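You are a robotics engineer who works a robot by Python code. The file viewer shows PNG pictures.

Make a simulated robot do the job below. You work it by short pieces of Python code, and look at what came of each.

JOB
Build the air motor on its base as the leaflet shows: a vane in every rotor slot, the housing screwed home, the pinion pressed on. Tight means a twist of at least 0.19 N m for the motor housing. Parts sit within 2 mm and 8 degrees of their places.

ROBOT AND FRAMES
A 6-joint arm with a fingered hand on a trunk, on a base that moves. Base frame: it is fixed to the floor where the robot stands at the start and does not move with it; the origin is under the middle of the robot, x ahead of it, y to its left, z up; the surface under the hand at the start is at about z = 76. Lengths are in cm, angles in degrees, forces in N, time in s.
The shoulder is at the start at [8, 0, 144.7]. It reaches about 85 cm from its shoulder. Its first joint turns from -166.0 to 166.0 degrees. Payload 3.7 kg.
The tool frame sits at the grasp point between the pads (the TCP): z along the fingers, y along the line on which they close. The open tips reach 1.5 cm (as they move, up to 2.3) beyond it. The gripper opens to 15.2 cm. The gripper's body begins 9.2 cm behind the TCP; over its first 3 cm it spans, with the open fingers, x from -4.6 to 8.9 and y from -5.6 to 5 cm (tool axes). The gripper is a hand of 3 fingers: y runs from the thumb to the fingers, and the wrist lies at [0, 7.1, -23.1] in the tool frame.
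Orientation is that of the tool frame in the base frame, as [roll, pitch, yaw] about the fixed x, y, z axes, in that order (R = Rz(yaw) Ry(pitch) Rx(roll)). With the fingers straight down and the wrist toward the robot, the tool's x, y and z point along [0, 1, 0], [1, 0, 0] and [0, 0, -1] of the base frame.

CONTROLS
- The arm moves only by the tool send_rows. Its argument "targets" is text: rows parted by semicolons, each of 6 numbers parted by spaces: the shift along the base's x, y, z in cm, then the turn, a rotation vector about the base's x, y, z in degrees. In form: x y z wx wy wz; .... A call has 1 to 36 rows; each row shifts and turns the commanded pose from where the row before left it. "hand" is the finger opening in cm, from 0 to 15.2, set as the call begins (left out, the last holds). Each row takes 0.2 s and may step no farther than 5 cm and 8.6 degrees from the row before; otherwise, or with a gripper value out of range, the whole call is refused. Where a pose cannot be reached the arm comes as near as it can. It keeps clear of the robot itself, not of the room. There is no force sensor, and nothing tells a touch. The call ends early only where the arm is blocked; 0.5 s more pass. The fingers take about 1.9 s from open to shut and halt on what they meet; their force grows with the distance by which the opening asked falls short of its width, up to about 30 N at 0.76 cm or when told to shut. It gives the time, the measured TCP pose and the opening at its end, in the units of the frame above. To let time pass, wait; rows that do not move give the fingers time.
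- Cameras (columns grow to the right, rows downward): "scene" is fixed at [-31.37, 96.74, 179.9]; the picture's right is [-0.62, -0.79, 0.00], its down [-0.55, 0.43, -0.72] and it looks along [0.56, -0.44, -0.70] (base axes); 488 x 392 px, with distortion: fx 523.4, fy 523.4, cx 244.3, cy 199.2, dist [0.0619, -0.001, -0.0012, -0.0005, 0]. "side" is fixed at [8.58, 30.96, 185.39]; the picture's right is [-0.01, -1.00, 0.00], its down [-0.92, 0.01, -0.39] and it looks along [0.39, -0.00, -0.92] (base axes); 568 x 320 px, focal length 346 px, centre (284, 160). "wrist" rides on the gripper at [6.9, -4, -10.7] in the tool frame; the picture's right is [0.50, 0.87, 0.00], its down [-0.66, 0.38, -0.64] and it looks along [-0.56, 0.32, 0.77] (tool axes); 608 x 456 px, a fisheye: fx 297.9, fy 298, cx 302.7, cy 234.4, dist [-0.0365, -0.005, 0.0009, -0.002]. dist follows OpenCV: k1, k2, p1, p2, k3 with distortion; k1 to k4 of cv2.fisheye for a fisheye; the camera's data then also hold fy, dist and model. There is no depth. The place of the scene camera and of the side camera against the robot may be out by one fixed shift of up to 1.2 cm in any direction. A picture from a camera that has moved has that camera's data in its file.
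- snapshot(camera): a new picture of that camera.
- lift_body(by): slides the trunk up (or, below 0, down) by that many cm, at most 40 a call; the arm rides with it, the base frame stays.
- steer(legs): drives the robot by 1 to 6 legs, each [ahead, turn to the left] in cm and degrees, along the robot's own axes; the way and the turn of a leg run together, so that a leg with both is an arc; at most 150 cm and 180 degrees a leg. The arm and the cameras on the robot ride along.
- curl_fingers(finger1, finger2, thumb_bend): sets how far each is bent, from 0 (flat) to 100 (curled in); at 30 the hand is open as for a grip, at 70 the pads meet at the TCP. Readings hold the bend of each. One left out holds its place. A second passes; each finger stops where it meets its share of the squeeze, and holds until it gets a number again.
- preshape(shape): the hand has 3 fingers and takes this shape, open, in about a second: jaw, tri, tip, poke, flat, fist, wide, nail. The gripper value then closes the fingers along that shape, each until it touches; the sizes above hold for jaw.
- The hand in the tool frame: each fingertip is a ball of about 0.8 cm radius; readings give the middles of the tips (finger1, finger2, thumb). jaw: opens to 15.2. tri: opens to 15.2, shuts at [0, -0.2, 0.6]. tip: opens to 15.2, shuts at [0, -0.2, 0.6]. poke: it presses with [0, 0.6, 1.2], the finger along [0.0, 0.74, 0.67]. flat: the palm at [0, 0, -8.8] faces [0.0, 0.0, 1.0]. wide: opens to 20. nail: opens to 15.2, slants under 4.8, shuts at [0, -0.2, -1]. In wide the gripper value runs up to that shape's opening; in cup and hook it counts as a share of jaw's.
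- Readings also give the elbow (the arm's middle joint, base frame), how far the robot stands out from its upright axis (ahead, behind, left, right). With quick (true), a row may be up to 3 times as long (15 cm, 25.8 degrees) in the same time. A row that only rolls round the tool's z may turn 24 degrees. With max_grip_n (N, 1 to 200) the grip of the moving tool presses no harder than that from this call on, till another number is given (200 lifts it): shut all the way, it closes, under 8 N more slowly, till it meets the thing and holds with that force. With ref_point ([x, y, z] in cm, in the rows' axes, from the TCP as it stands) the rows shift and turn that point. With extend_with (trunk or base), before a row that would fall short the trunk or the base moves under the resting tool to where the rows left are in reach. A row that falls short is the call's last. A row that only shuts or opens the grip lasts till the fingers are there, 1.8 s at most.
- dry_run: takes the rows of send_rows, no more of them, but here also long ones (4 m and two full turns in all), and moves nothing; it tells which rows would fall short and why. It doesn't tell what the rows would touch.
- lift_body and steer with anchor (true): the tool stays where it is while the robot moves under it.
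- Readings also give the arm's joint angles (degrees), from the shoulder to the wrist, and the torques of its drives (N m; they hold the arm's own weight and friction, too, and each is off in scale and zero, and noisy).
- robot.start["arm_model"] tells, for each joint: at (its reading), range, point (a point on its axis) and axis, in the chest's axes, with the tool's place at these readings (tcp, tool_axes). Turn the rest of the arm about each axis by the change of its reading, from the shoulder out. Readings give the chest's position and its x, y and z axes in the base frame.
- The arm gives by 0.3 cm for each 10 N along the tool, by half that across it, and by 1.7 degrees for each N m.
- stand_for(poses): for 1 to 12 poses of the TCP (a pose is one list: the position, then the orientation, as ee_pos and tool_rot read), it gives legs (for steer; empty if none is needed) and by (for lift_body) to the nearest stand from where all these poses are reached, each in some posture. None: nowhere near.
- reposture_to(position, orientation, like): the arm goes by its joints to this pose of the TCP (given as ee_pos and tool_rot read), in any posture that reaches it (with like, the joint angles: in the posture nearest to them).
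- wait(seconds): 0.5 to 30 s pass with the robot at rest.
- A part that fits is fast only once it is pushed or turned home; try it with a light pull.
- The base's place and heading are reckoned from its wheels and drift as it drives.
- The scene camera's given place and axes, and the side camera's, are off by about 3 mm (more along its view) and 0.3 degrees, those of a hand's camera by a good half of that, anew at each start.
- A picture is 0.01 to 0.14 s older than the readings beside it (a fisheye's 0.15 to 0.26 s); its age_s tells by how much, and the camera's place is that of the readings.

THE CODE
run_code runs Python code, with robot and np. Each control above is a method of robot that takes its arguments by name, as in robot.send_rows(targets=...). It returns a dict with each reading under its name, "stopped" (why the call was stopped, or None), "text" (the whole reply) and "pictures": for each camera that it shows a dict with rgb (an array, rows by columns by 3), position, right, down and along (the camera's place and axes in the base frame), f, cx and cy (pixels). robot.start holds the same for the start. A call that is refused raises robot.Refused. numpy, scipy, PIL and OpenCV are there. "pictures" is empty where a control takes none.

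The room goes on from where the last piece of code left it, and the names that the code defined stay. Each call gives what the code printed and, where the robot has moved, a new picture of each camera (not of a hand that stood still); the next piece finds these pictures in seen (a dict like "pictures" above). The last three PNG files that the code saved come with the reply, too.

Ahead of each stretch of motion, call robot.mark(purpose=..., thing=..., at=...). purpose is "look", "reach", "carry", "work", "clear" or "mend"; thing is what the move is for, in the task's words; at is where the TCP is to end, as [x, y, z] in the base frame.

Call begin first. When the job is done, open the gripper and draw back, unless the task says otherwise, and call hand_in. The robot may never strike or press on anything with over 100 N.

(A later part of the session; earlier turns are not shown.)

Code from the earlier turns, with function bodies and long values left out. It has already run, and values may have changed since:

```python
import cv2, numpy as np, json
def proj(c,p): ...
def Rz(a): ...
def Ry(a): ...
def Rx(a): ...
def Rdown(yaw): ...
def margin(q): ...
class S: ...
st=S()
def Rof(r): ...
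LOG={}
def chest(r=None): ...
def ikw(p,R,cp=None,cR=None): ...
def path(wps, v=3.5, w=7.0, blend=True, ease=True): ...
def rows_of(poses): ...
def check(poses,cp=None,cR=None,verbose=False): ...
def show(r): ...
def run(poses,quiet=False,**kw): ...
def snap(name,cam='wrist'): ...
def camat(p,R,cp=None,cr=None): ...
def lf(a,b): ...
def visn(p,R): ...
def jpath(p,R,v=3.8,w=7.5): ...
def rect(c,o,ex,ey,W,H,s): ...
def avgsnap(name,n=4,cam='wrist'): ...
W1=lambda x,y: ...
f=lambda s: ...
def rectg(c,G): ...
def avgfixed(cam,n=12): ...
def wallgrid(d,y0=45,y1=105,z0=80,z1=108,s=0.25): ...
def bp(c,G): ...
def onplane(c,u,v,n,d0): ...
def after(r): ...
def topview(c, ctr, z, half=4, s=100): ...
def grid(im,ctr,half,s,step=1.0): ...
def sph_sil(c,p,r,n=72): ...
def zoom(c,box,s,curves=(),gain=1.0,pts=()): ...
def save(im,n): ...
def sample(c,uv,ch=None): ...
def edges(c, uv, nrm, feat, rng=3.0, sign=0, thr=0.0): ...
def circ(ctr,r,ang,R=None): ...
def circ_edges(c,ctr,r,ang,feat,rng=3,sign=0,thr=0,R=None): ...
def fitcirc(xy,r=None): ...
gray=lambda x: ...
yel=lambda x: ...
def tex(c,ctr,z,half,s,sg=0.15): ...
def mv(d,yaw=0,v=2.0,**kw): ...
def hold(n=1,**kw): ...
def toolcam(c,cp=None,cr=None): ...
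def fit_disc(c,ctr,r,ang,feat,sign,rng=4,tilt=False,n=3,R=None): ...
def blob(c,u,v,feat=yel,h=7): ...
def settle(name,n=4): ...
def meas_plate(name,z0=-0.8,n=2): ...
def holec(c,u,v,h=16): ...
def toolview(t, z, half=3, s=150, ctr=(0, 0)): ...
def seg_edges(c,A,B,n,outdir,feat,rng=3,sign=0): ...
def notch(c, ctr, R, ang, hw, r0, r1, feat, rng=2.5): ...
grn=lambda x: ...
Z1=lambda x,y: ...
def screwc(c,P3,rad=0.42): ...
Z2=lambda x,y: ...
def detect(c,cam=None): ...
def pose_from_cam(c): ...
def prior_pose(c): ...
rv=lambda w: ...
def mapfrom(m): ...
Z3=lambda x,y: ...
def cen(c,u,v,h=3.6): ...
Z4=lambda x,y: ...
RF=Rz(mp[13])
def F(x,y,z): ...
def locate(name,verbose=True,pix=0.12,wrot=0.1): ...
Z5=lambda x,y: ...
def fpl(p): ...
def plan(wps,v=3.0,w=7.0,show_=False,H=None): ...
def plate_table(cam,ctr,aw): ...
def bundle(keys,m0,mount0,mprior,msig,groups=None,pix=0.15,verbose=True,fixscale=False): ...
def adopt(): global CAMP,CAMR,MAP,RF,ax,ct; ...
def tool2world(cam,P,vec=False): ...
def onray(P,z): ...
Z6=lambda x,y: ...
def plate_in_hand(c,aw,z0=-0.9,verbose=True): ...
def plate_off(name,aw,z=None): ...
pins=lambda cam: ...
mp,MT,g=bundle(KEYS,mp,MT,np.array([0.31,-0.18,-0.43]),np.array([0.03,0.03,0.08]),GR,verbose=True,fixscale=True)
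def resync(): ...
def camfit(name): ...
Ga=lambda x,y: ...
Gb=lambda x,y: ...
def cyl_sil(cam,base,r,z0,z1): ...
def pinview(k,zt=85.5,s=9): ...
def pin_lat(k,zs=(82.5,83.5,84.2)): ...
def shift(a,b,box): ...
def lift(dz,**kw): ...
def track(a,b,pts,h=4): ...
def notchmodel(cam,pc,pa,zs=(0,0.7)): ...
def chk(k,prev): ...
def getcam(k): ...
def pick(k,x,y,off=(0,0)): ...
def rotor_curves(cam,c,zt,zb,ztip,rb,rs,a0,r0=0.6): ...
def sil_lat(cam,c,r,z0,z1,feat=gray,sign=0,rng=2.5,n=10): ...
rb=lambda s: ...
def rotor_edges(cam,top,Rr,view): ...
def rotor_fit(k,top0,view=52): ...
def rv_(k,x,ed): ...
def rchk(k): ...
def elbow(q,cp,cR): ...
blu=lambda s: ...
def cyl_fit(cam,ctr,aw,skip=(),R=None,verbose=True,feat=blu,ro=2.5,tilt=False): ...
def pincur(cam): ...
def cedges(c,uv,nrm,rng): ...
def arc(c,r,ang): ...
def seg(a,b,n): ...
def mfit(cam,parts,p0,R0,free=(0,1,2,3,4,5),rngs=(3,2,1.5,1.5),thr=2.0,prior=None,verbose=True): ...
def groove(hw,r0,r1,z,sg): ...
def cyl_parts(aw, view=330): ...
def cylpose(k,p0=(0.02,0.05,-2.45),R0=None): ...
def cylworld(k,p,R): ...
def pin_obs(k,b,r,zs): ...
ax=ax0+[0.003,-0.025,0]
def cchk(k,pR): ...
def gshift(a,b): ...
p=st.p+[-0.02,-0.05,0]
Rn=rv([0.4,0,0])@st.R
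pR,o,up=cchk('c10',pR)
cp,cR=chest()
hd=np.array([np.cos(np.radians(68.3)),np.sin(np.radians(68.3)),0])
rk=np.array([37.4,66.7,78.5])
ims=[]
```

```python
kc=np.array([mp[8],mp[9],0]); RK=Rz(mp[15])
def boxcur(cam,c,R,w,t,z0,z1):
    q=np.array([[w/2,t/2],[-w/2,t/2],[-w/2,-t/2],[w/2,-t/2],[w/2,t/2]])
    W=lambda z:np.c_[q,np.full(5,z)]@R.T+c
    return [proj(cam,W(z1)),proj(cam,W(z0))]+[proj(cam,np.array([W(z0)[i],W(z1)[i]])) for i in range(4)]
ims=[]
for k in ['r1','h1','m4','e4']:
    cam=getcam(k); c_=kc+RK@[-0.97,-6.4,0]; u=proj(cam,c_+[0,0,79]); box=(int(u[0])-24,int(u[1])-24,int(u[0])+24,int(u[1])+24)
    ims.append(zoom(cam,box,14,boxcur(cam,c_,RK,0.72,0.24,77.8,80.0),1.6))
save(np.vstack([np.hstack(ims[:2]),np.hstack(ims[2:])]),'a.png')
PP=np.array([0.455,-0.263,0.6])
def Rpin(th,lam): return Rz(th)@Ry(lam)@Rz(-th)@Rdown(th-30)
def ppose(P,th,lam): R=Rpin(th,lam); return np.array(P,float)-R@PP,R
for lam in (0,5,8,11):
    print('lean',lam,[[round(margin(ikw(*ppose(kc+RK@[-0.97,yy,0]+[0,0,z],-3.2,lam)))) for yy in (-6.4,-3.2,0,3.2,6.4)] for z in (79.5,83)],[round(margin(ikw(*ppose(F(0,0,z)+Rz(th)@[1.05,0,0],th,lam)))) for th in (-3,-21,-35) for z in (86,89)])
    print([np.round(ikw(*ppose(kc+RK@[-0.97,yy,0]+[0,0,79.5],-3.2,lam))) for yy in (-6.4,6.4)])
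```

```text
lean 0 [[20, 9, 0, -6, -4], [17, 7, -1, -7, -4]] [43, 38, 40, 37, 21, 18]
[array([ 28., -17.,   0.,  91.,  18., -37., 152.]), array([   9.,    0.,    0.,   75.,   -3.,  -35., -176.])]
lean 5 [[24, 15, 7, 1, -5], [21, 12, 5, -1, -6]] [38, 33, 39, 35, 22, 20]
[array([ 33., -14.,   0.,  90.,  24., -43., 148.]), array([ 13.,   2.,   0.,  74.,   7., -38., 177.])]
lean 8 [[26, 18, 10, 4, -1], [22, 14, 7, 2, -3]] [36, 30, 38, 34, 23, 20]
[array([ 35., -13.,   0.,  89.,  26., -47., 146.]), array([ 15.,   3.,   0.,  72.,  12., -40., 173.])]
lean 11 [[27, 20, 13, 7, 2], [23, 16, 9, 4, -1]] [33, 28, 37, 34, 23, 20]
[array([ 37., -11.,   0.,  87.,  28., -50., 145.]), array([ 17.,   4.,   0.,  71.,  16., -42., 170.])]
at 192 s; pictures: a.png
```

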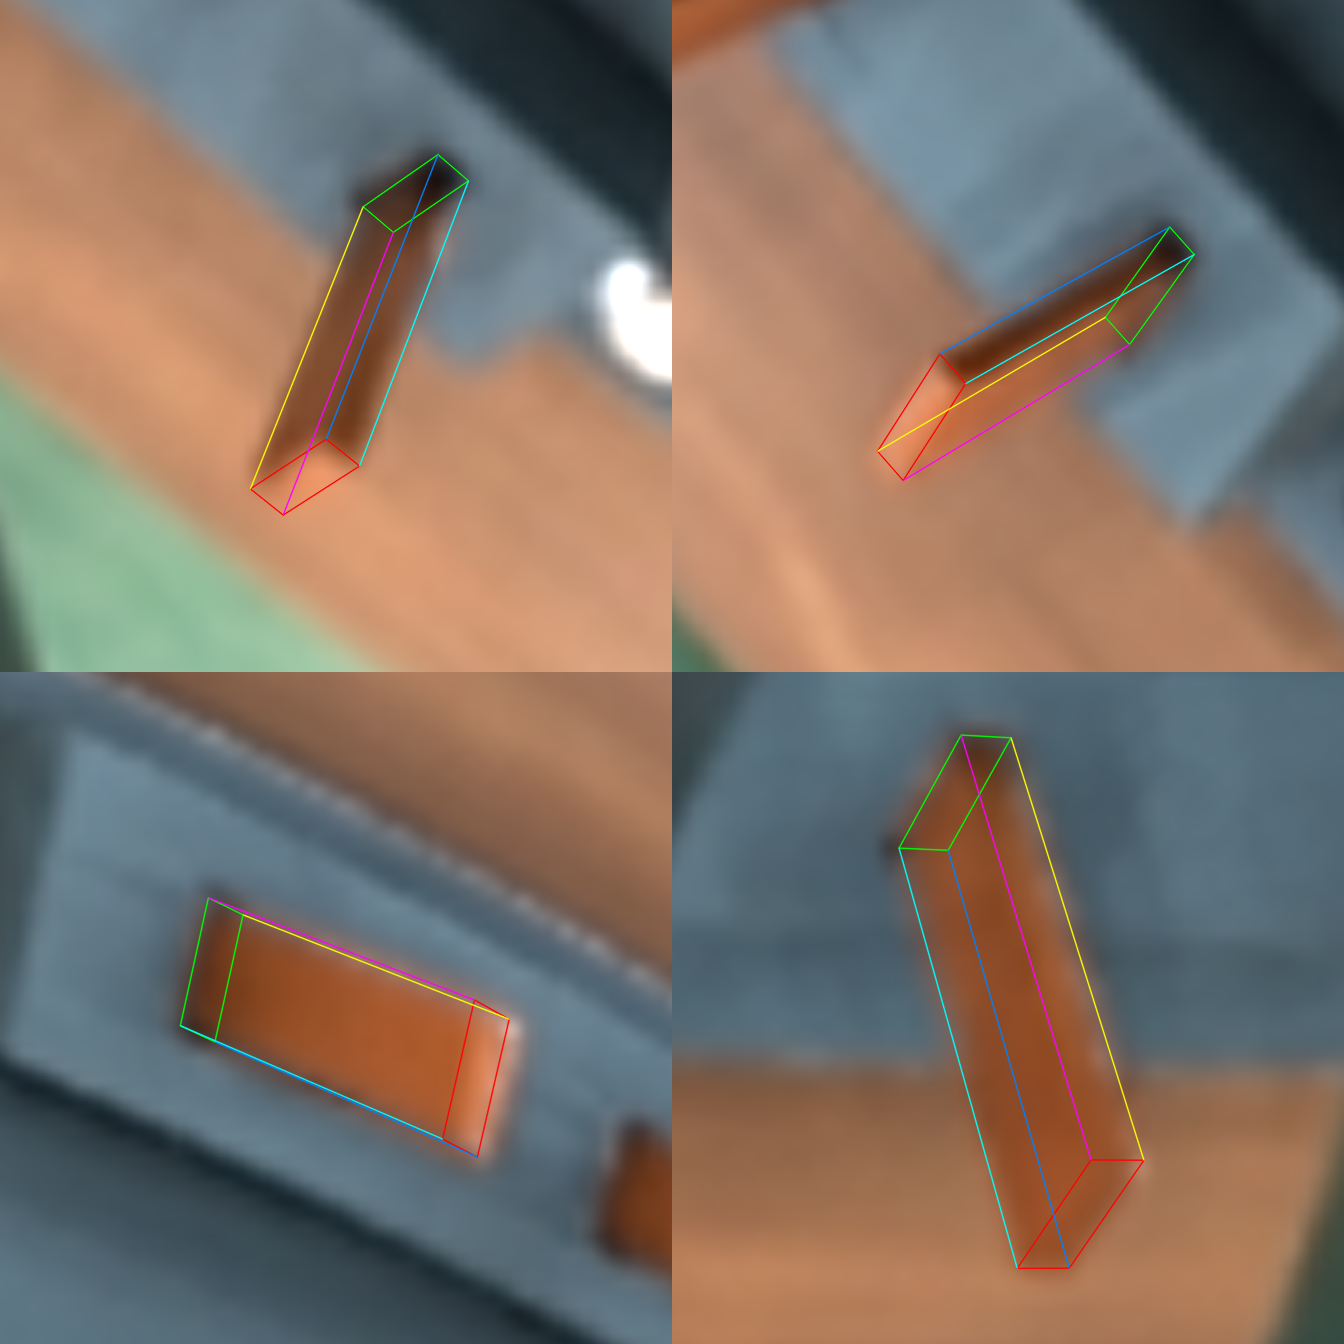

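```python
r=mv([0,0,-0.2])
robot.mark(purpose='clear',thing='cylinder',at=[44.2,46.95,89.8])
p0=st.p.copy(); R=Rdown(-38)
r=run([(p0,st.R)]+path([([p0[0],p0[1],89.8],R)],v=2.0),hand=6.0,max_grip_n=5)
c=settle('c11'); cam=locate('c11')
DO=LOG['c11']['fit'][0]-st.p; print('offset',DO)
save(np.hstack([grid(topview(cam,ax,84.8,2.8,150),ax,2.8,150,0.5),zoom(cam,(250,130,355,235),8,(),1.8)]),'a.png')
V=[kc+RK@[-0.97,yy,0] for yy in (-6.4,-3.2,0,3.2,6.4)]
p,R=ppose(V[0]+[0,0,81.9],-3.2,8); p=p-DO
robot.mark(purpose='reach',thing='first vane',at=list(np.round(p-[0,0,2.4],1)))
ps=plan([([41.5,52.0,89.5],Rpin(-5,3)),(p+[0.5,-1.0,2.0],R),(p,R)],v=3.2)
r=run(ps,hand=3.4)
r=robot.curl_fingers(finger1=66,finger2=59,thumb_bend=66); after(r)
c=settle('v1'); cam=locate('v1')
save(zoom(cam,(220,130,390,300),6,boxcur(cam,V[0],RK,0.72,0.24,77.8,80.0),1.5),'b.png')
```

```text
t 192.8 stopped None pos [44.78, 47.38, 82.42] rot [179.3, 0.0, -40.5] w 4.21 bend [63.0, 63.0, 50.0]
  tips [[2.59, 1.58, -0.9], [-2.67, 1.43, -1.01], [-0.04, -2.97, -0.92]] q [70.8, -11.6, 0.0, 92.1, 35.5, -59.4, 115.1] tq [0.12, 6.09, -0.46, 5.56, 0.74, 0.58, -0.25] chest [15.64, 35.73, 147.37] [15.76, 35.79, 68.3]
  err [0.575 0.44  0.07 ] [ 0.066 -0.117 -0.284]
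t 195.4 stopped None pos [44.83, 47.37, 89.95] rot [179.8, -0.2, -38.4] w 6.02 bend [56.0, 56.0, 45.0]
  tips [[3.25, 1.88, -0.18], [-3.29, 1.9, -0.17], [0.05, -3.85, -0.16]] q [71.2, -13.6, 0.0, 110.2, 32.8, -73.6, 122.4] tq [0.12, 4.23, -0.39, 5.14, 0.56, 0.26, -0.05] chest [15.65, 35.7, 147.37] [15.76, 35.79, 68.3]
  err [0.625 0.43  0.15 ] [-0.281 -0.033 -0.4  ]
c11 n 9 rms 0.35 d [-0.217 -0.084 -0.134  0.006 -0.071 -0.109] fit [44.748 47.379 89.814] fit-cmd [0.543 0.439 0.014] sd [0.021 0.022 0.021]
offset [0.543 0.439 0.014]
rows 7 min margin 23.4 at 6 max joint step 7.2 last q [ 34.981 -15.401   0.     96.124  24.342 -51.395 148.601]
t 197.8 stopped None pos [36.03, 60.44, 82.55] rot [175.8, 6.9, -33.7] w 3.49 bend [66.0, 67.0, 53.0]
  tips [[2.21, 1.41, -1.0], [-2.14, 1.23, -1.0], [0.0, -2.54, -0.99]] q [34.5, -14.3, 0.0, 95.2, 23.8, -51.3, 149.4] tq [0.73, 2.24, -0.42, 5.55, 0.51, 0.46, -0.14] chest [15.64, 35.7, 147.37] [15.76, 35.79, 68.3]
  err [ 0.408  0.488 -0.003] [-0.162  0.08  -0.235]
t 199.0 stopped None pos [36.03, 60.42, 82.57] rot [175.9, 7.0, -33.6] w 1.95 bend [69.0, 69.0, 59.0]
  tips [[1.71, 0.94, -0.7], [-1.65, 1.06, -0.68], [-0.04, -2.05, -0.47]] q [34.7, -14.4, 0.0, 95.2, 24.0, -51.3, 149.2] tq [-0.01, 3.06, -0.35, 5.27, 0.4, 0.39, -0.06] chest [15.64, 35.71, 147.37] [15.76, 35.79, 68.3]
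v1 n 5 rms 0.39 d [ 0.037 -0.047 -0.077 -0.217 -0.028 -0.001] fit [36.189 60.367 82.524] fit-cmd [ 0.566  0.415 -0.029] sd [0.014 0.011 0.018]
at 199 s; pictures: scene, wrist, side, a.png, b.png
```

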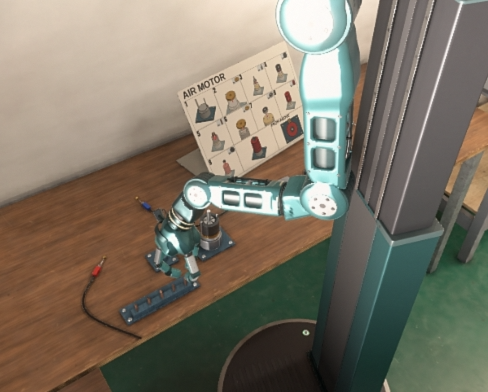

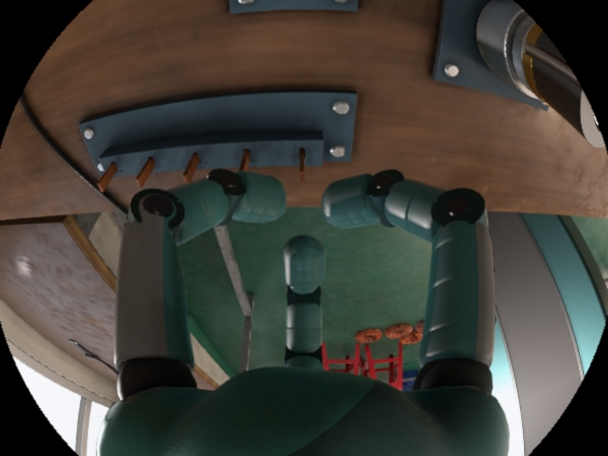

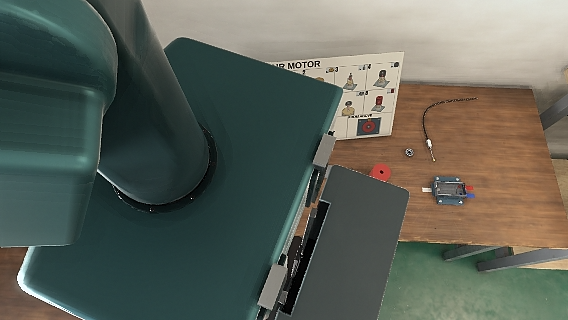

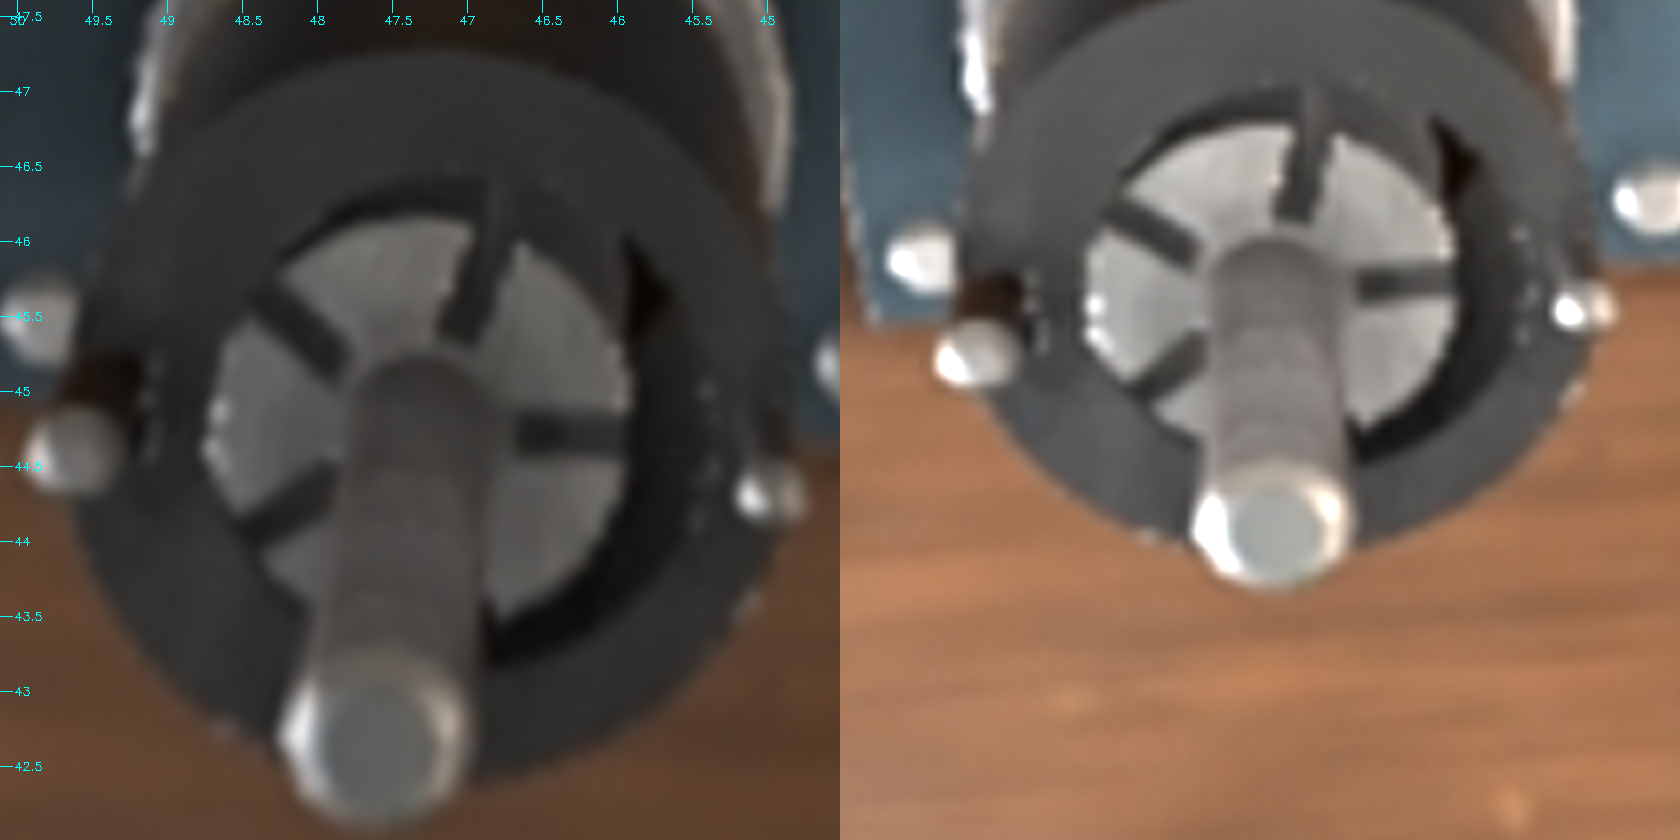

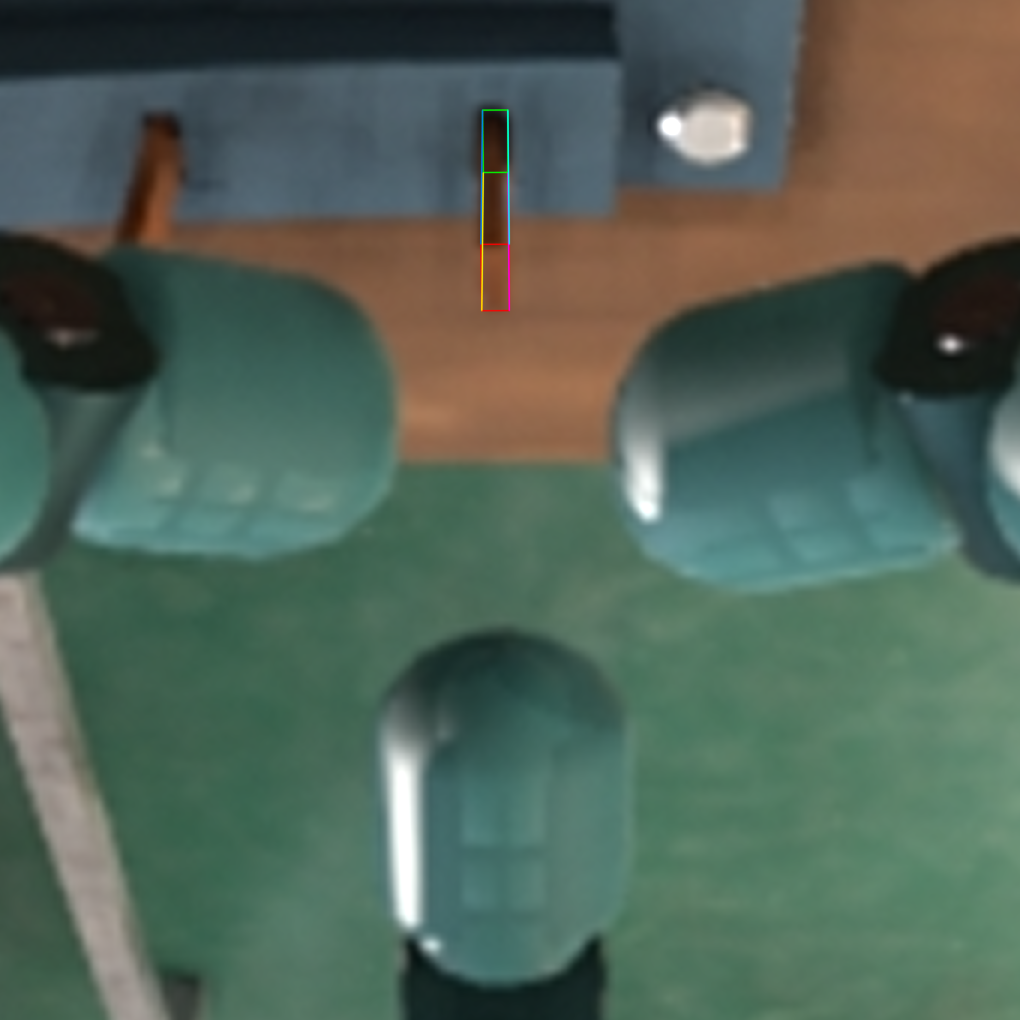

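```python
print(st.r['text'])
print(r['text'])
print(robot.curl_fingers.__doc__)
```

```text
clock: 199.5
ee_pos: [36.03, 60.42, 82.57]
tool_rot: [175.9, 7.0, -33.6]
gripper_width: 1.44
shape: fingers
bend: [70.0, 70.0, 62.0]
fingertips: [[1.5, 0.91, -0.62], [-1.49, 0.84, -0.6], [0.06, -1.64, -0.13]]
joint angles: [34.7, -14.4, 0.0, 95.2, 24.0, -51.3, 149.2]
joint torques: [0.07, 2.84, -0.38, 5.18, 0.41, 0.41, -0.09]
elbow: [14.64, 40.31, 113.38]
trunk travel left (down, up): [-83.7, 0.3]
robot x, y, heading: [15.76, 35.79, 68.3]
stands out: [37.5, 26.8, 30.4, 30.4]
chest position: [15.64, 35.71, 147.37]
chest axes: [[0.371, 0.9286, 0.0], [-0.9286, 0.371, 0.0], [0.0, 0.0, 1.0]]
clock: 199.0
ee_pos: [36.03, 60.42, 82.57]
tool_rot: [175.9, 7.0, -33.6]
gripper_width: 1.95
shape: fingers
bend: [69.0, 69.0, 59.0]
fingertips: [[1.71, 0.94, -0.7], [-1.65, 1.06, -0.68], [-0.04, -2.05, -0.47]]
joint angles: [34.7, -14.4, 0.0, 95.2, 24.0, -51.3, 149.2]
joint torques: [-0.01, 3.06, -0.35, 5.27, 0.4, 0.39, -0.06]
elbow: [14.64, 40.31, 113.38]
trunk travel left (down, up): [-83.7, 0.3]
robot x, y, heading: [15.76, 35.79, 68.3]
stands out: [37.9, 26.8, 30.4, 30.4]
chest position: [15.64, 35.71, 147.37]
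chest axes: [[0.371, 0.9286, 0.0], [-0.9286, 0.371, 0.0], [0.0, 0.0, 1.0]]
None
at 199 s; pictures: none, as the robot has not moved
```

```python
r=robot.wait(seconds=1.5); after(r)
c=settle('v2'); show(st.r); cam=locate('v2')
save(zoom(cam,(220,130,390,300),6,boxcur(cam,V[0],RK,0.72,0.24,77.8,80.0),1.5),'b.png')
```

```text
t 201.0 stopped None pos [36.03, 60.42, 82.57] rot [175.9, 7.0, -33.6] w 0.03 bend [72.0, 67.0, 66.0]
  tips [[0.94, 0.51, -0.45], [-1.73, 1.02, -0.19], [0.04, -0.72, -0.4]] q [34.7, -14.4, 0.0, 95.2, 24.0, -51.3, 149.2] tq [-0.03, 2.88, -0.44, 5.25, 0.43, 0.41, -0.09] chest [15.64, 35.71, 147.37] [15.76, 35.79, 68.3]
t 201.5 stopped None pos [36.03, 60.42, 82.57] rot [175.9, 7.0, -33.6] w 0.04 bend [72.0, 66.0, 66.0]
  tips [[0.77, 0.52, -0.27], [-1.84, 1.02, -0.02], [-0.05, -0.79, -0.34]] q [34.7, -14.4, 0.0, 95.2, 24.0, -51.3, 149.2] tq [0.06, 2.93, -0.29, 5.2, 0.44, 0.41, -0.09] chest [15.64, 35.71, 147.37] [15.76, 35.79, 68.3]
v2 n 5 rms 0.39 d [ 0.044 -0.04  -0.068 -0.226 -0.025 -0.01 ] fit [36.196 60.374 82.538] fit-cmd [ 0.573  0.422 -0.015] sd [0.014 0.011 0.018]
at 201 s; pictures: scene, wrist, side, b.png
```

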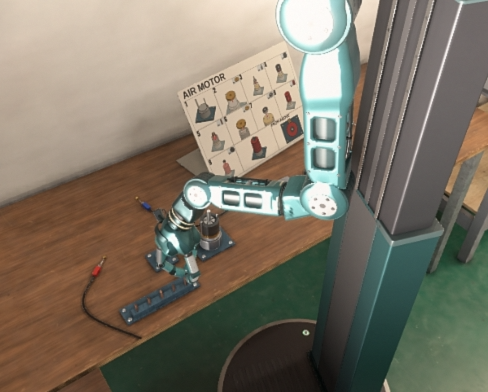

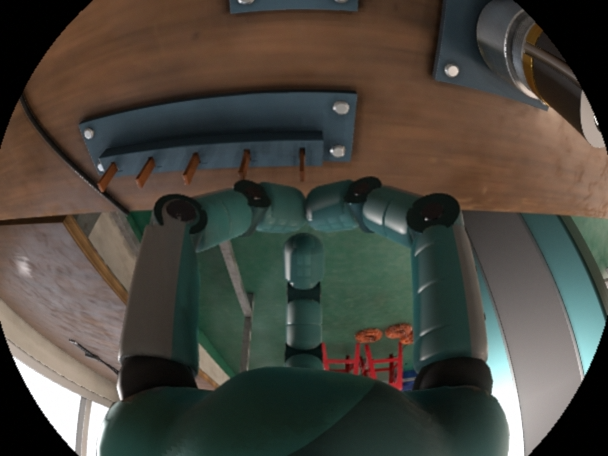

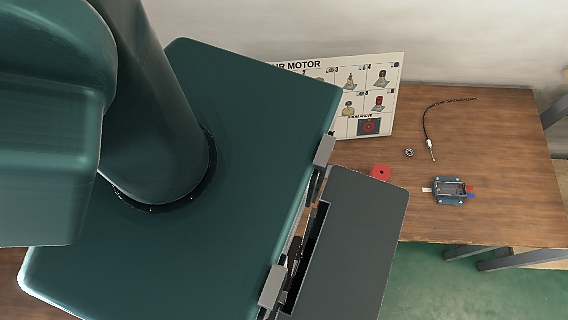

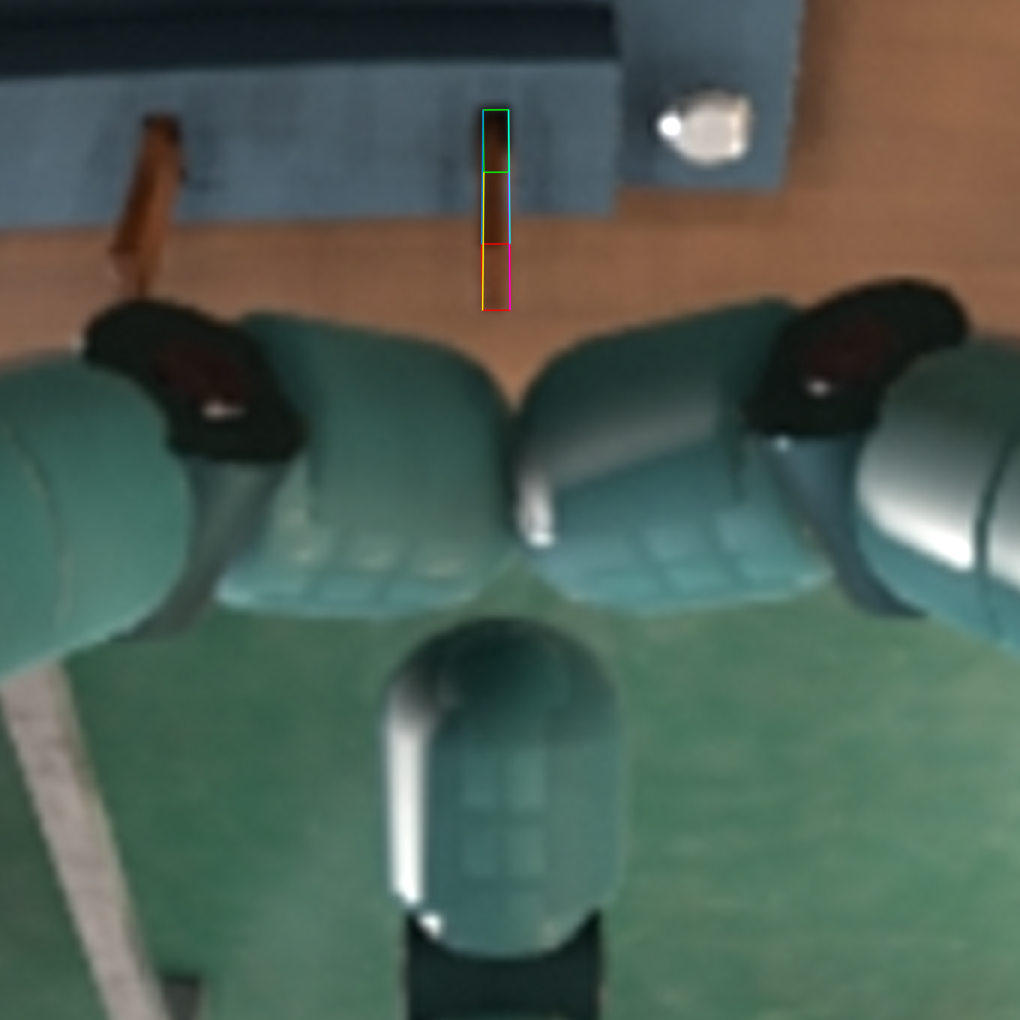

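```python
r=robot.snapshot(camera='wrist'); print(r['text']); 
r=robot.wait(seconds=1.0); after(r)
```

```text
taken
t 202.5 stopped None pos [36.03, 60.42, 82.57] rot [175.9, 7.0, -33.6] w 0.38 bend [72.0, 64.0, 65.0]
  tips [[0.77, 0.4, 0.05], [-1.96, 1.2, 0.09], [0.03, -1.25, 0.21]] q [34.7, -14.4, 0.0, 95.2, 24.0, -51.3, 149.2] tq [0.27, 2.95, -0.42, 5.2, 0.43, 0.41, -0.08] chest [15.64, 35.71, 147.37] [15.76, 35.79, 68.3]
at 202 s; pictures: scene, wrist, side
```

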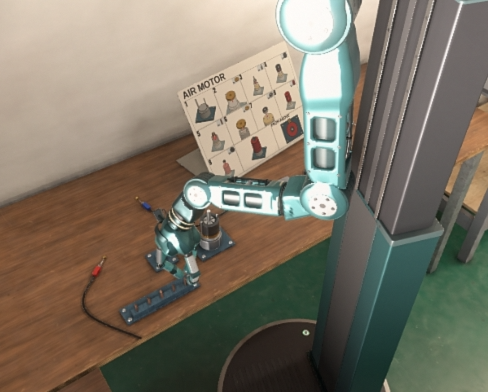

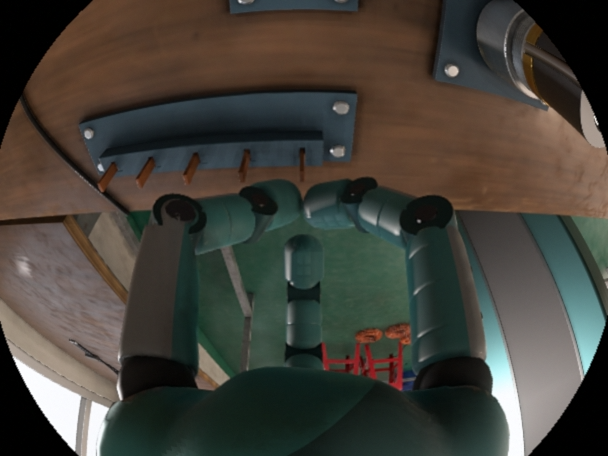

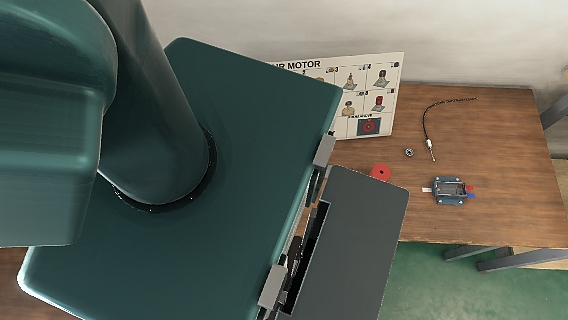

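```python
r=hold(3,max_grip_n=30); print(r['shape'])
c=settle('v3'); show(st.r)
```

```text
t 203.2 stopped None pos [36.03, 60.42, 82.57] rot [175.9, 7.0, -33.6] w 1.15 bend [67.0, 59.0, 66.0]
  tips [[1.3, 0.74, 0.56], [-2.61, 1.55, 0.58], [-0.02, -1.65, 0.56]] q [34.7, -14.4, 0.0, 95.2, 24.0, -51.3, 149.2] tq [0.16, 2.7, -0.43, 5.24, 0.4, 0.42, -0.08] chest [15.64, 35.71, 147.37] [15.76, 35.79, 68.3]
  err [0.408 0.468 0.017] [-0.024  0.109 -0.147]
fingers
t 203.7 stopped None pos [36.03, 60.42, 82.57] rot [175.9, 7.0, -33.6] w 1.16 bend [67.0, 59.0, 66.0]
  tips [[1.3, 0.74, 0.56], [-2.61, 1.55, 0.58], [-0.02, -1.65, 0.56]] q [34.7, -14.4, 0.0, 95.2, 24.0, -51.3, 149.2] tq [0.17, 2.84, -0.42, 5.14, 0.42, 0.4, -0.09] chest [15.64, 35.71, 147.37] [15.76, 35.79, 68.3]
at 204 s; pictures: scene, wrist, side
```

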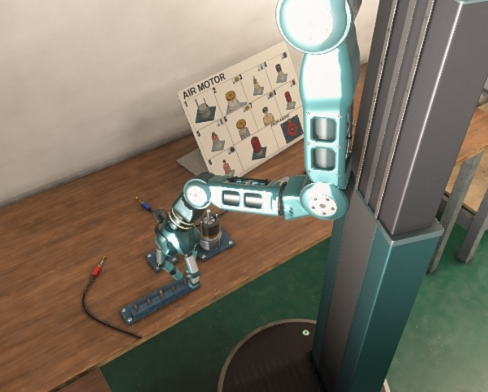

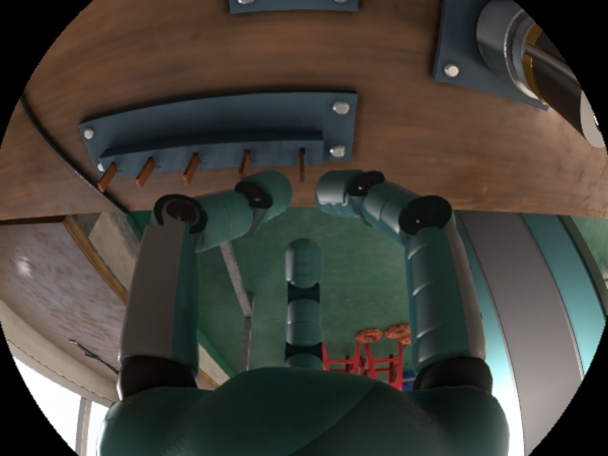

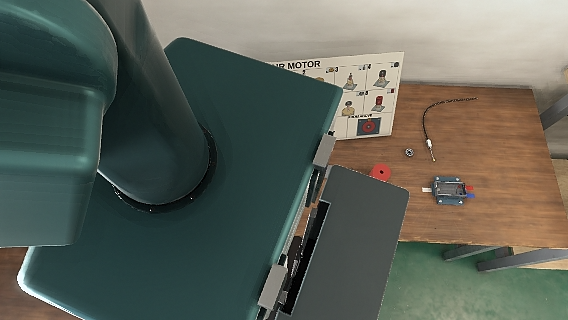

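```python
PP=np.array([0.455,-0.263,0.58])
cam=locate('v3'); Pw=tool2world(cam,PP); print(Pw,V[0])
tgt=V[0]+RK@[0.04,0,0]+[0,0,79.45]
d=tgt-Pw; print(d)
r=run(path([(st.p+[d[0],d[1],-0.7],st.R),(st.p+d,st.R)],v=0.9),max_grip_n=8)
c=settle('v4'); cam=locate('v4'); print('pinch-target',RK.T@(tool2world(cam,PP)-tgt))
save(zoom(cam,(240,140,370,270),8,boxcur(cam,V[0],RK,0.72,0.24,77.8,80.0),1.8),'b.png')
```

```text
v3 n 5 rms 0.39 d [ 0.04  -0.043 -0.075 -0.215 -0.036 -0.008] fit [36.192 60.371 82.531] fit-cmd [ 0.57   0.419 -0.022] sd [0.015 0.011 0.018]
[36.63  60.343 81.883] [36.602 60.367  0.   ]
[ 0.011  0.022 -2.433]
t 204.8 stopped None pos [36.29, 60.51, 80.11] rot [176.0, 6.9, -33.7] w 1.16 bend [67.0, 59.0, 66.0]
  tips [[1.3, 0.74, 0.56], [-2.61, 1.55, 0.58], [-0.02, -1.65, 0.56]] q [34.7, -12.9, 0.0, 88.2, 26.1, -46.4, 146.1] tq [-0.38, 3.23, -0.27, 5.04, 0.36, 0.4, -0.04] chest [15.64, 35.71, 147.37] [15.76, 35.79, 68.3]
  err [ 0.656  0.536 -0.01 ] [ 0.004 -0.03  -0.259]
v4 n 3 rms 0.3 d [-0.089 -0.074 -0.085  0.053  0.08  -0.028] fit [36.252 60.388 80.048] fit-cmd [ 0.619  0.414 -0.072] sd [0.01  0.009 0.015]
pinch-target [ 0.048 -0.    -0.051]
at 205 s; pictures: scene, wrist, side, b.png
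```

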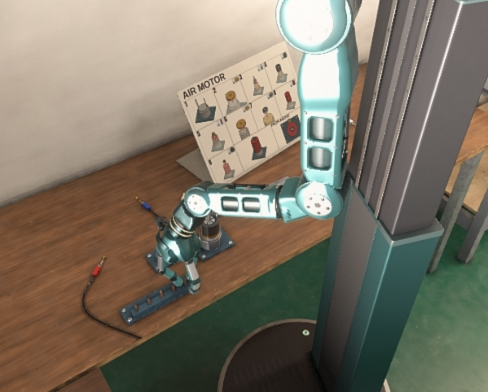

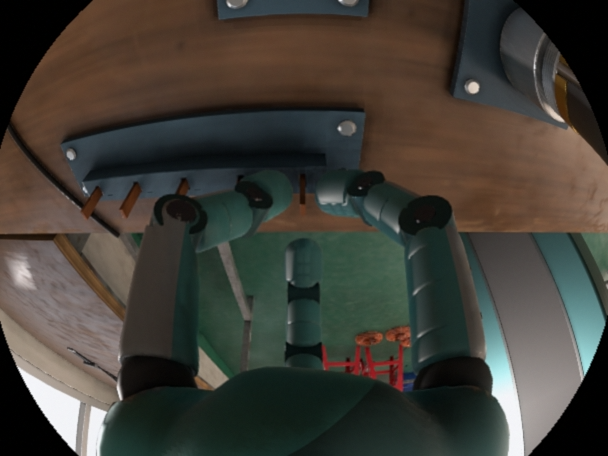

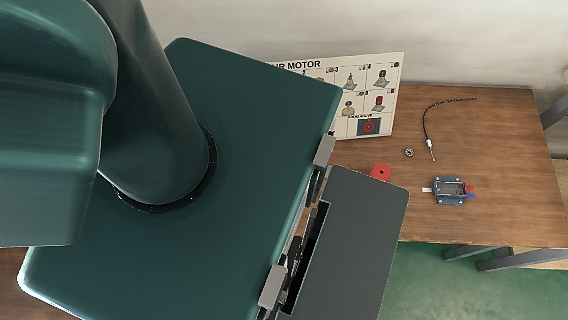

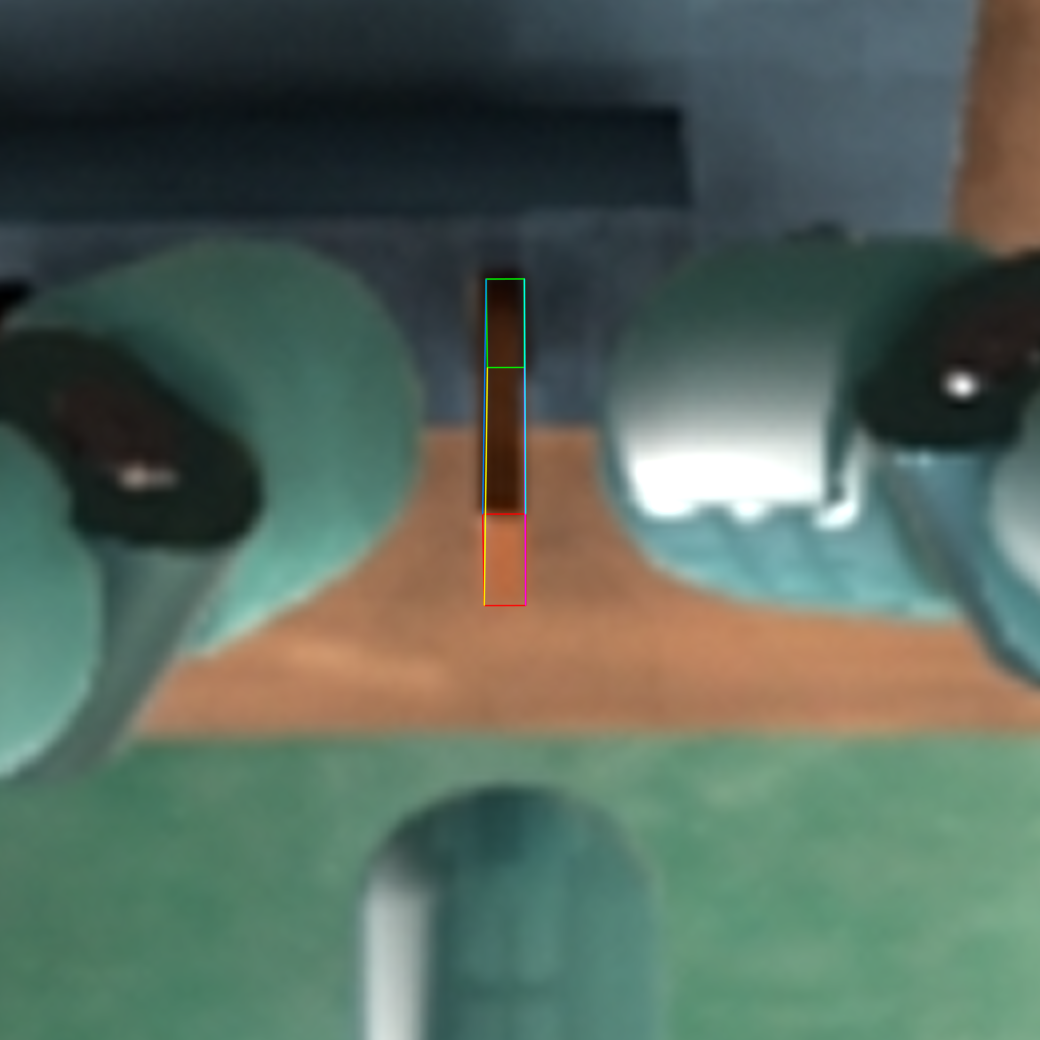

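```python
r=robot.curl_fingers(finger1=70.5,thumb_bend=70.5); after(r)
c=settle('v5'); show(st.r); cam=locate('v5')
save(zoom(cam,(240,140,370,270),8,boxcur(cam,V[0],RK,0.72,0.24,77.8,80.0),1.8),'b.png')
```

```text
t 206.6 stopped None pos [36.28, 60.49, 80.14] rot [175.9, 6.9, -33.6] w 0.12 bend [69.0, 59.0, 70.0]
  tips [[0.92, 0.46, 0.78], [-2.61, 1.55, 0.58], [0.0, -0.91, 0.68]] q [34.7, -12.9, 0.0, 88.4, 26.0, -46.4, 146.1] tq [0.06, 2.8, -0.32, 5.09, 0.36, 0.22, -0.03] chest [15.64, 35.7, 147.37] [15.76, 35.79, 68.3]
t 207.1 stopped None pos [36.26, 60.47, 80.11] rot [175.9, 6.9, -33.6] w 0.06 bend [69.0, 59.0, 69.0]
  tips [[0.81, 0.44, 0.71], [-2.61, 1.55, 0.58], [-0.03, -0.8, 0.41]] q [34.7, -12.9, 0.0, 88.3, 26.0, -46.4, 146.1] tq [0.1, 3.13, -0.56, 4.92, 0.5, 0.42, -0.07] chest [15.64, 35.7, 147.37] [15.76, 35.79, 68.3]
v5 n 3 rms 0.29 d [-0.085 -0.069 -0.062  0.047  0.077 -0.007] fit [36.245 60.376 80.061] fit-cmd [ 0.612  0.402 -0.059] sd [0.01  0.009 0.014]
at 207 s; pictures: scene, wrist, side, b.png
```

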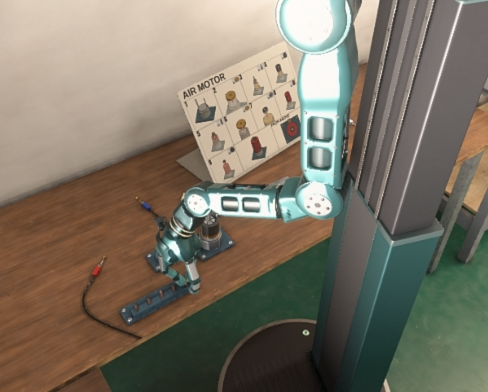

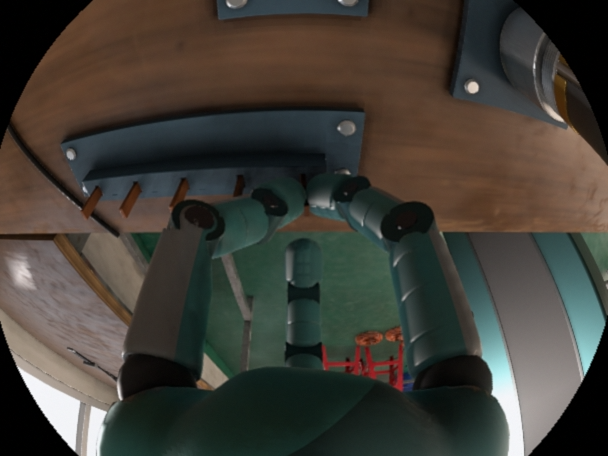

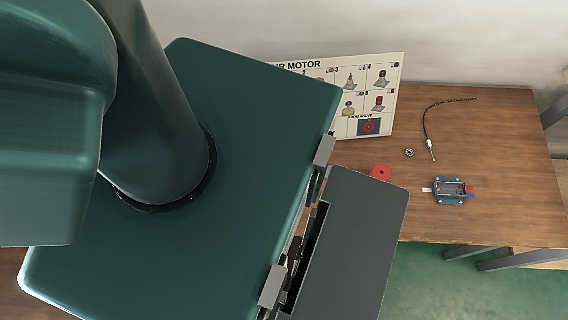

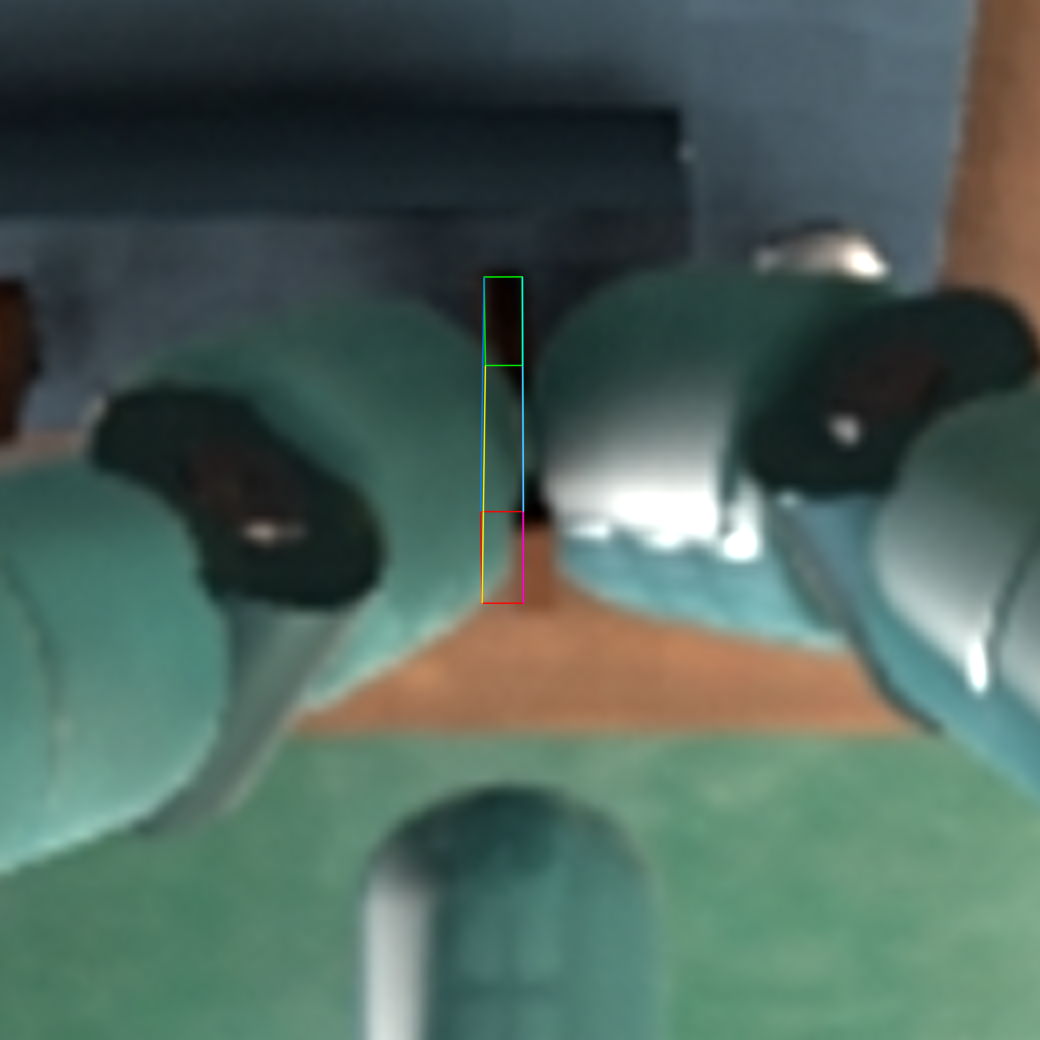

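```python
r=robot.curl_fingers(thumb_bend=69.3); after(r)
c=settle('v6'); show(st.r); cam=locate('v6')
save(zoom(cam,(240,140,370,270),8,boxcur(cam,V[0],RK,0.72,0.24,77.8,80.0),2.2),'b.png')
```

```text
t 208.3 stopped None pos [36.26, 60.49, 80.12] rot [175.9, 6.9, -33.6] w 0.17 bend [68.0, 59.0, 69.0]
  tips [[0.87, 0.42, 0.81], [-2.61, 1.55, 0.58], [0.0, -0.91, 0.61]] q [34.7, -12.9, 0.0, 88.3, 26.0, -46.4, 146.1] tq [0.24, 3.23, -0.45, 5.04, 0.38, 0.4, -0.08] chest [15.64, 35.71, 147.37] [15.76, 35.79, 68.3]
t 208.8 stopped None pos [36.27, 60.48, 80.12] rot [175.9, 6.9, -33.6] w 0.27 bend [70.0, 59.0, 68.0]
  tips [[0.8, 0.42, 0.65], [-2.61, 1.55, 0.58], [0.01, -1.23, 0.58]] q [34.7, -12.9, 0.0, 88.3, 26.0, -46.4, 146.1] tq [0.16, 2.87, -0.29, 5.35, 0.42, 0.34, -0.06] chest [15.64, 35.7, 147.37] [15.76, 35.79, 68.3]
v6 n 3 rms 0.34 d [-0.102 -0.04  -0.087 -0.003  0.074 -0.016] fit [36.239 60.412 80.046] fit-cmd [ 0.605  0.438 -0.074] sd [0.01  0.009 0.014]
at 209 s; pictures: scene, wrist, side, b.png
```

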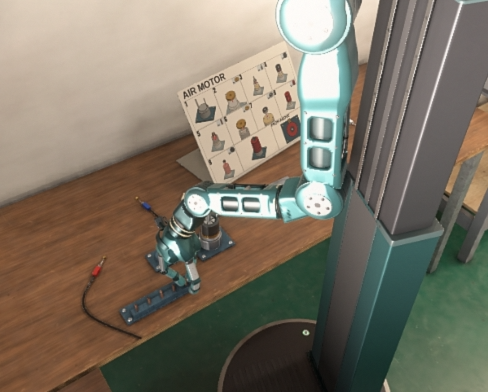

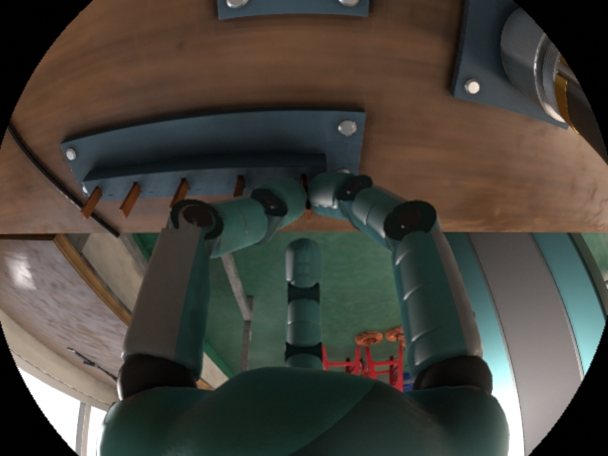

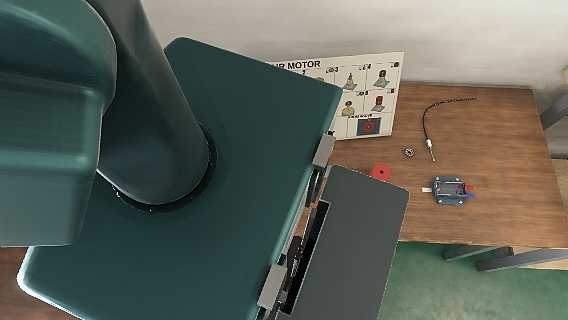

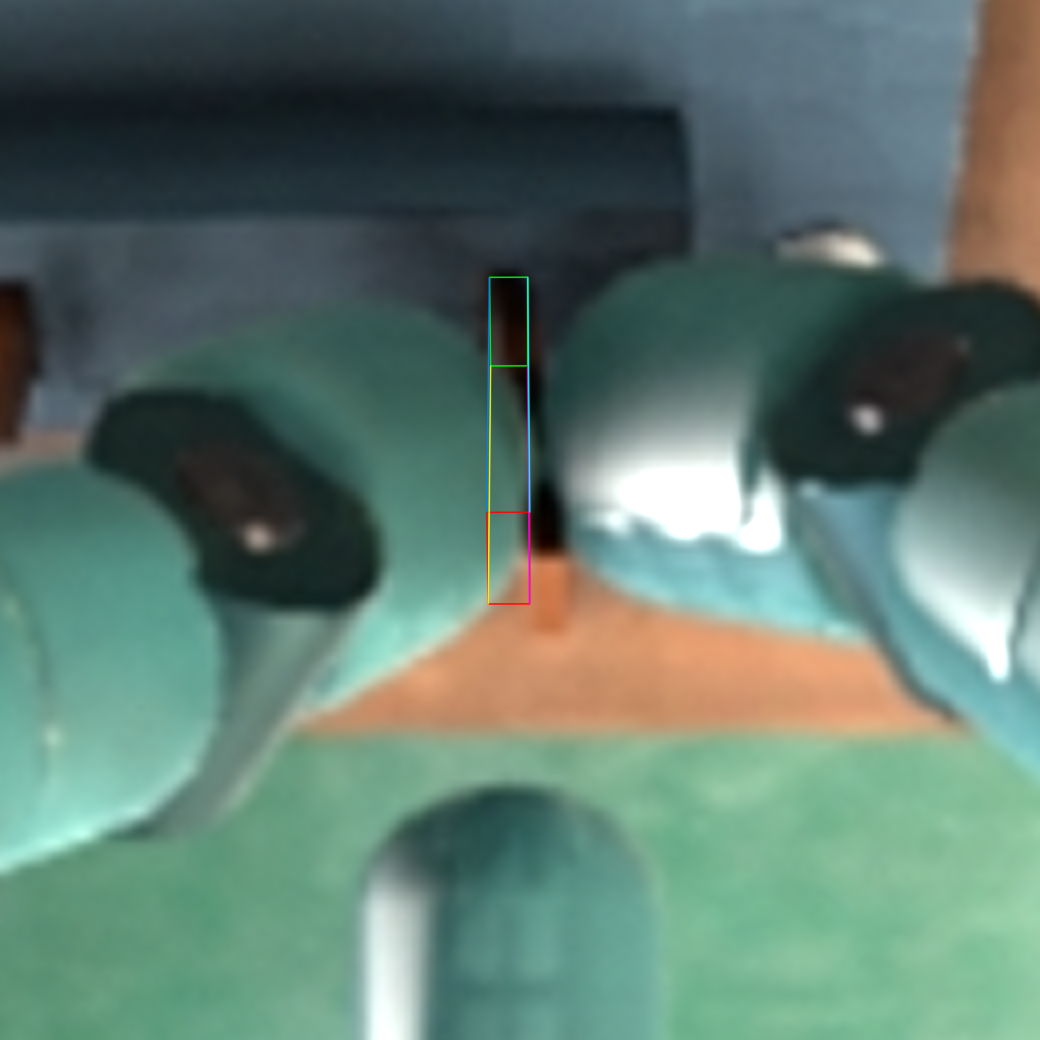

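```python
c=settle('v7'); show(st.r); cam=locate('v7')
save(zoom(cam,(240,140,370,270),8,boxcur(cam,V[0],RK,0.72,0.24,77.8,80.0),2.2),'b.png')
```

```text
t 209.3 stopped None pos [36.28, 60.49, 80.14] rot [175.9, 6.9, -33.6] w 0.14 bend [69.0, 59.0, 70.0]
  tips [[0.8, 0.48, 0.7], [-2.61, 1.55, 0.58], [0.02, -0.99, 0.71]] q [34.7, -12.9, 0.0, 88.4, 26.0, -46.4, 146.1] tq [0.07, 2.38, -0.27, 4.99, 0.37, 0.29, -0.05] chest [15.64, 35.71, 147.37] [15.76, 35.79, 68.3]
v7 n 3 rms 0.3 d [-0.107 -0.09  -0.107  0.083  0.085 -0.026] fit [36.24  60.373 80.045] fit-cmd [ 0.607  0.399 -0.075] sd [0.01  0.01  0.015]
at 209 s; pictures: scene, wrist, side, b.png
```

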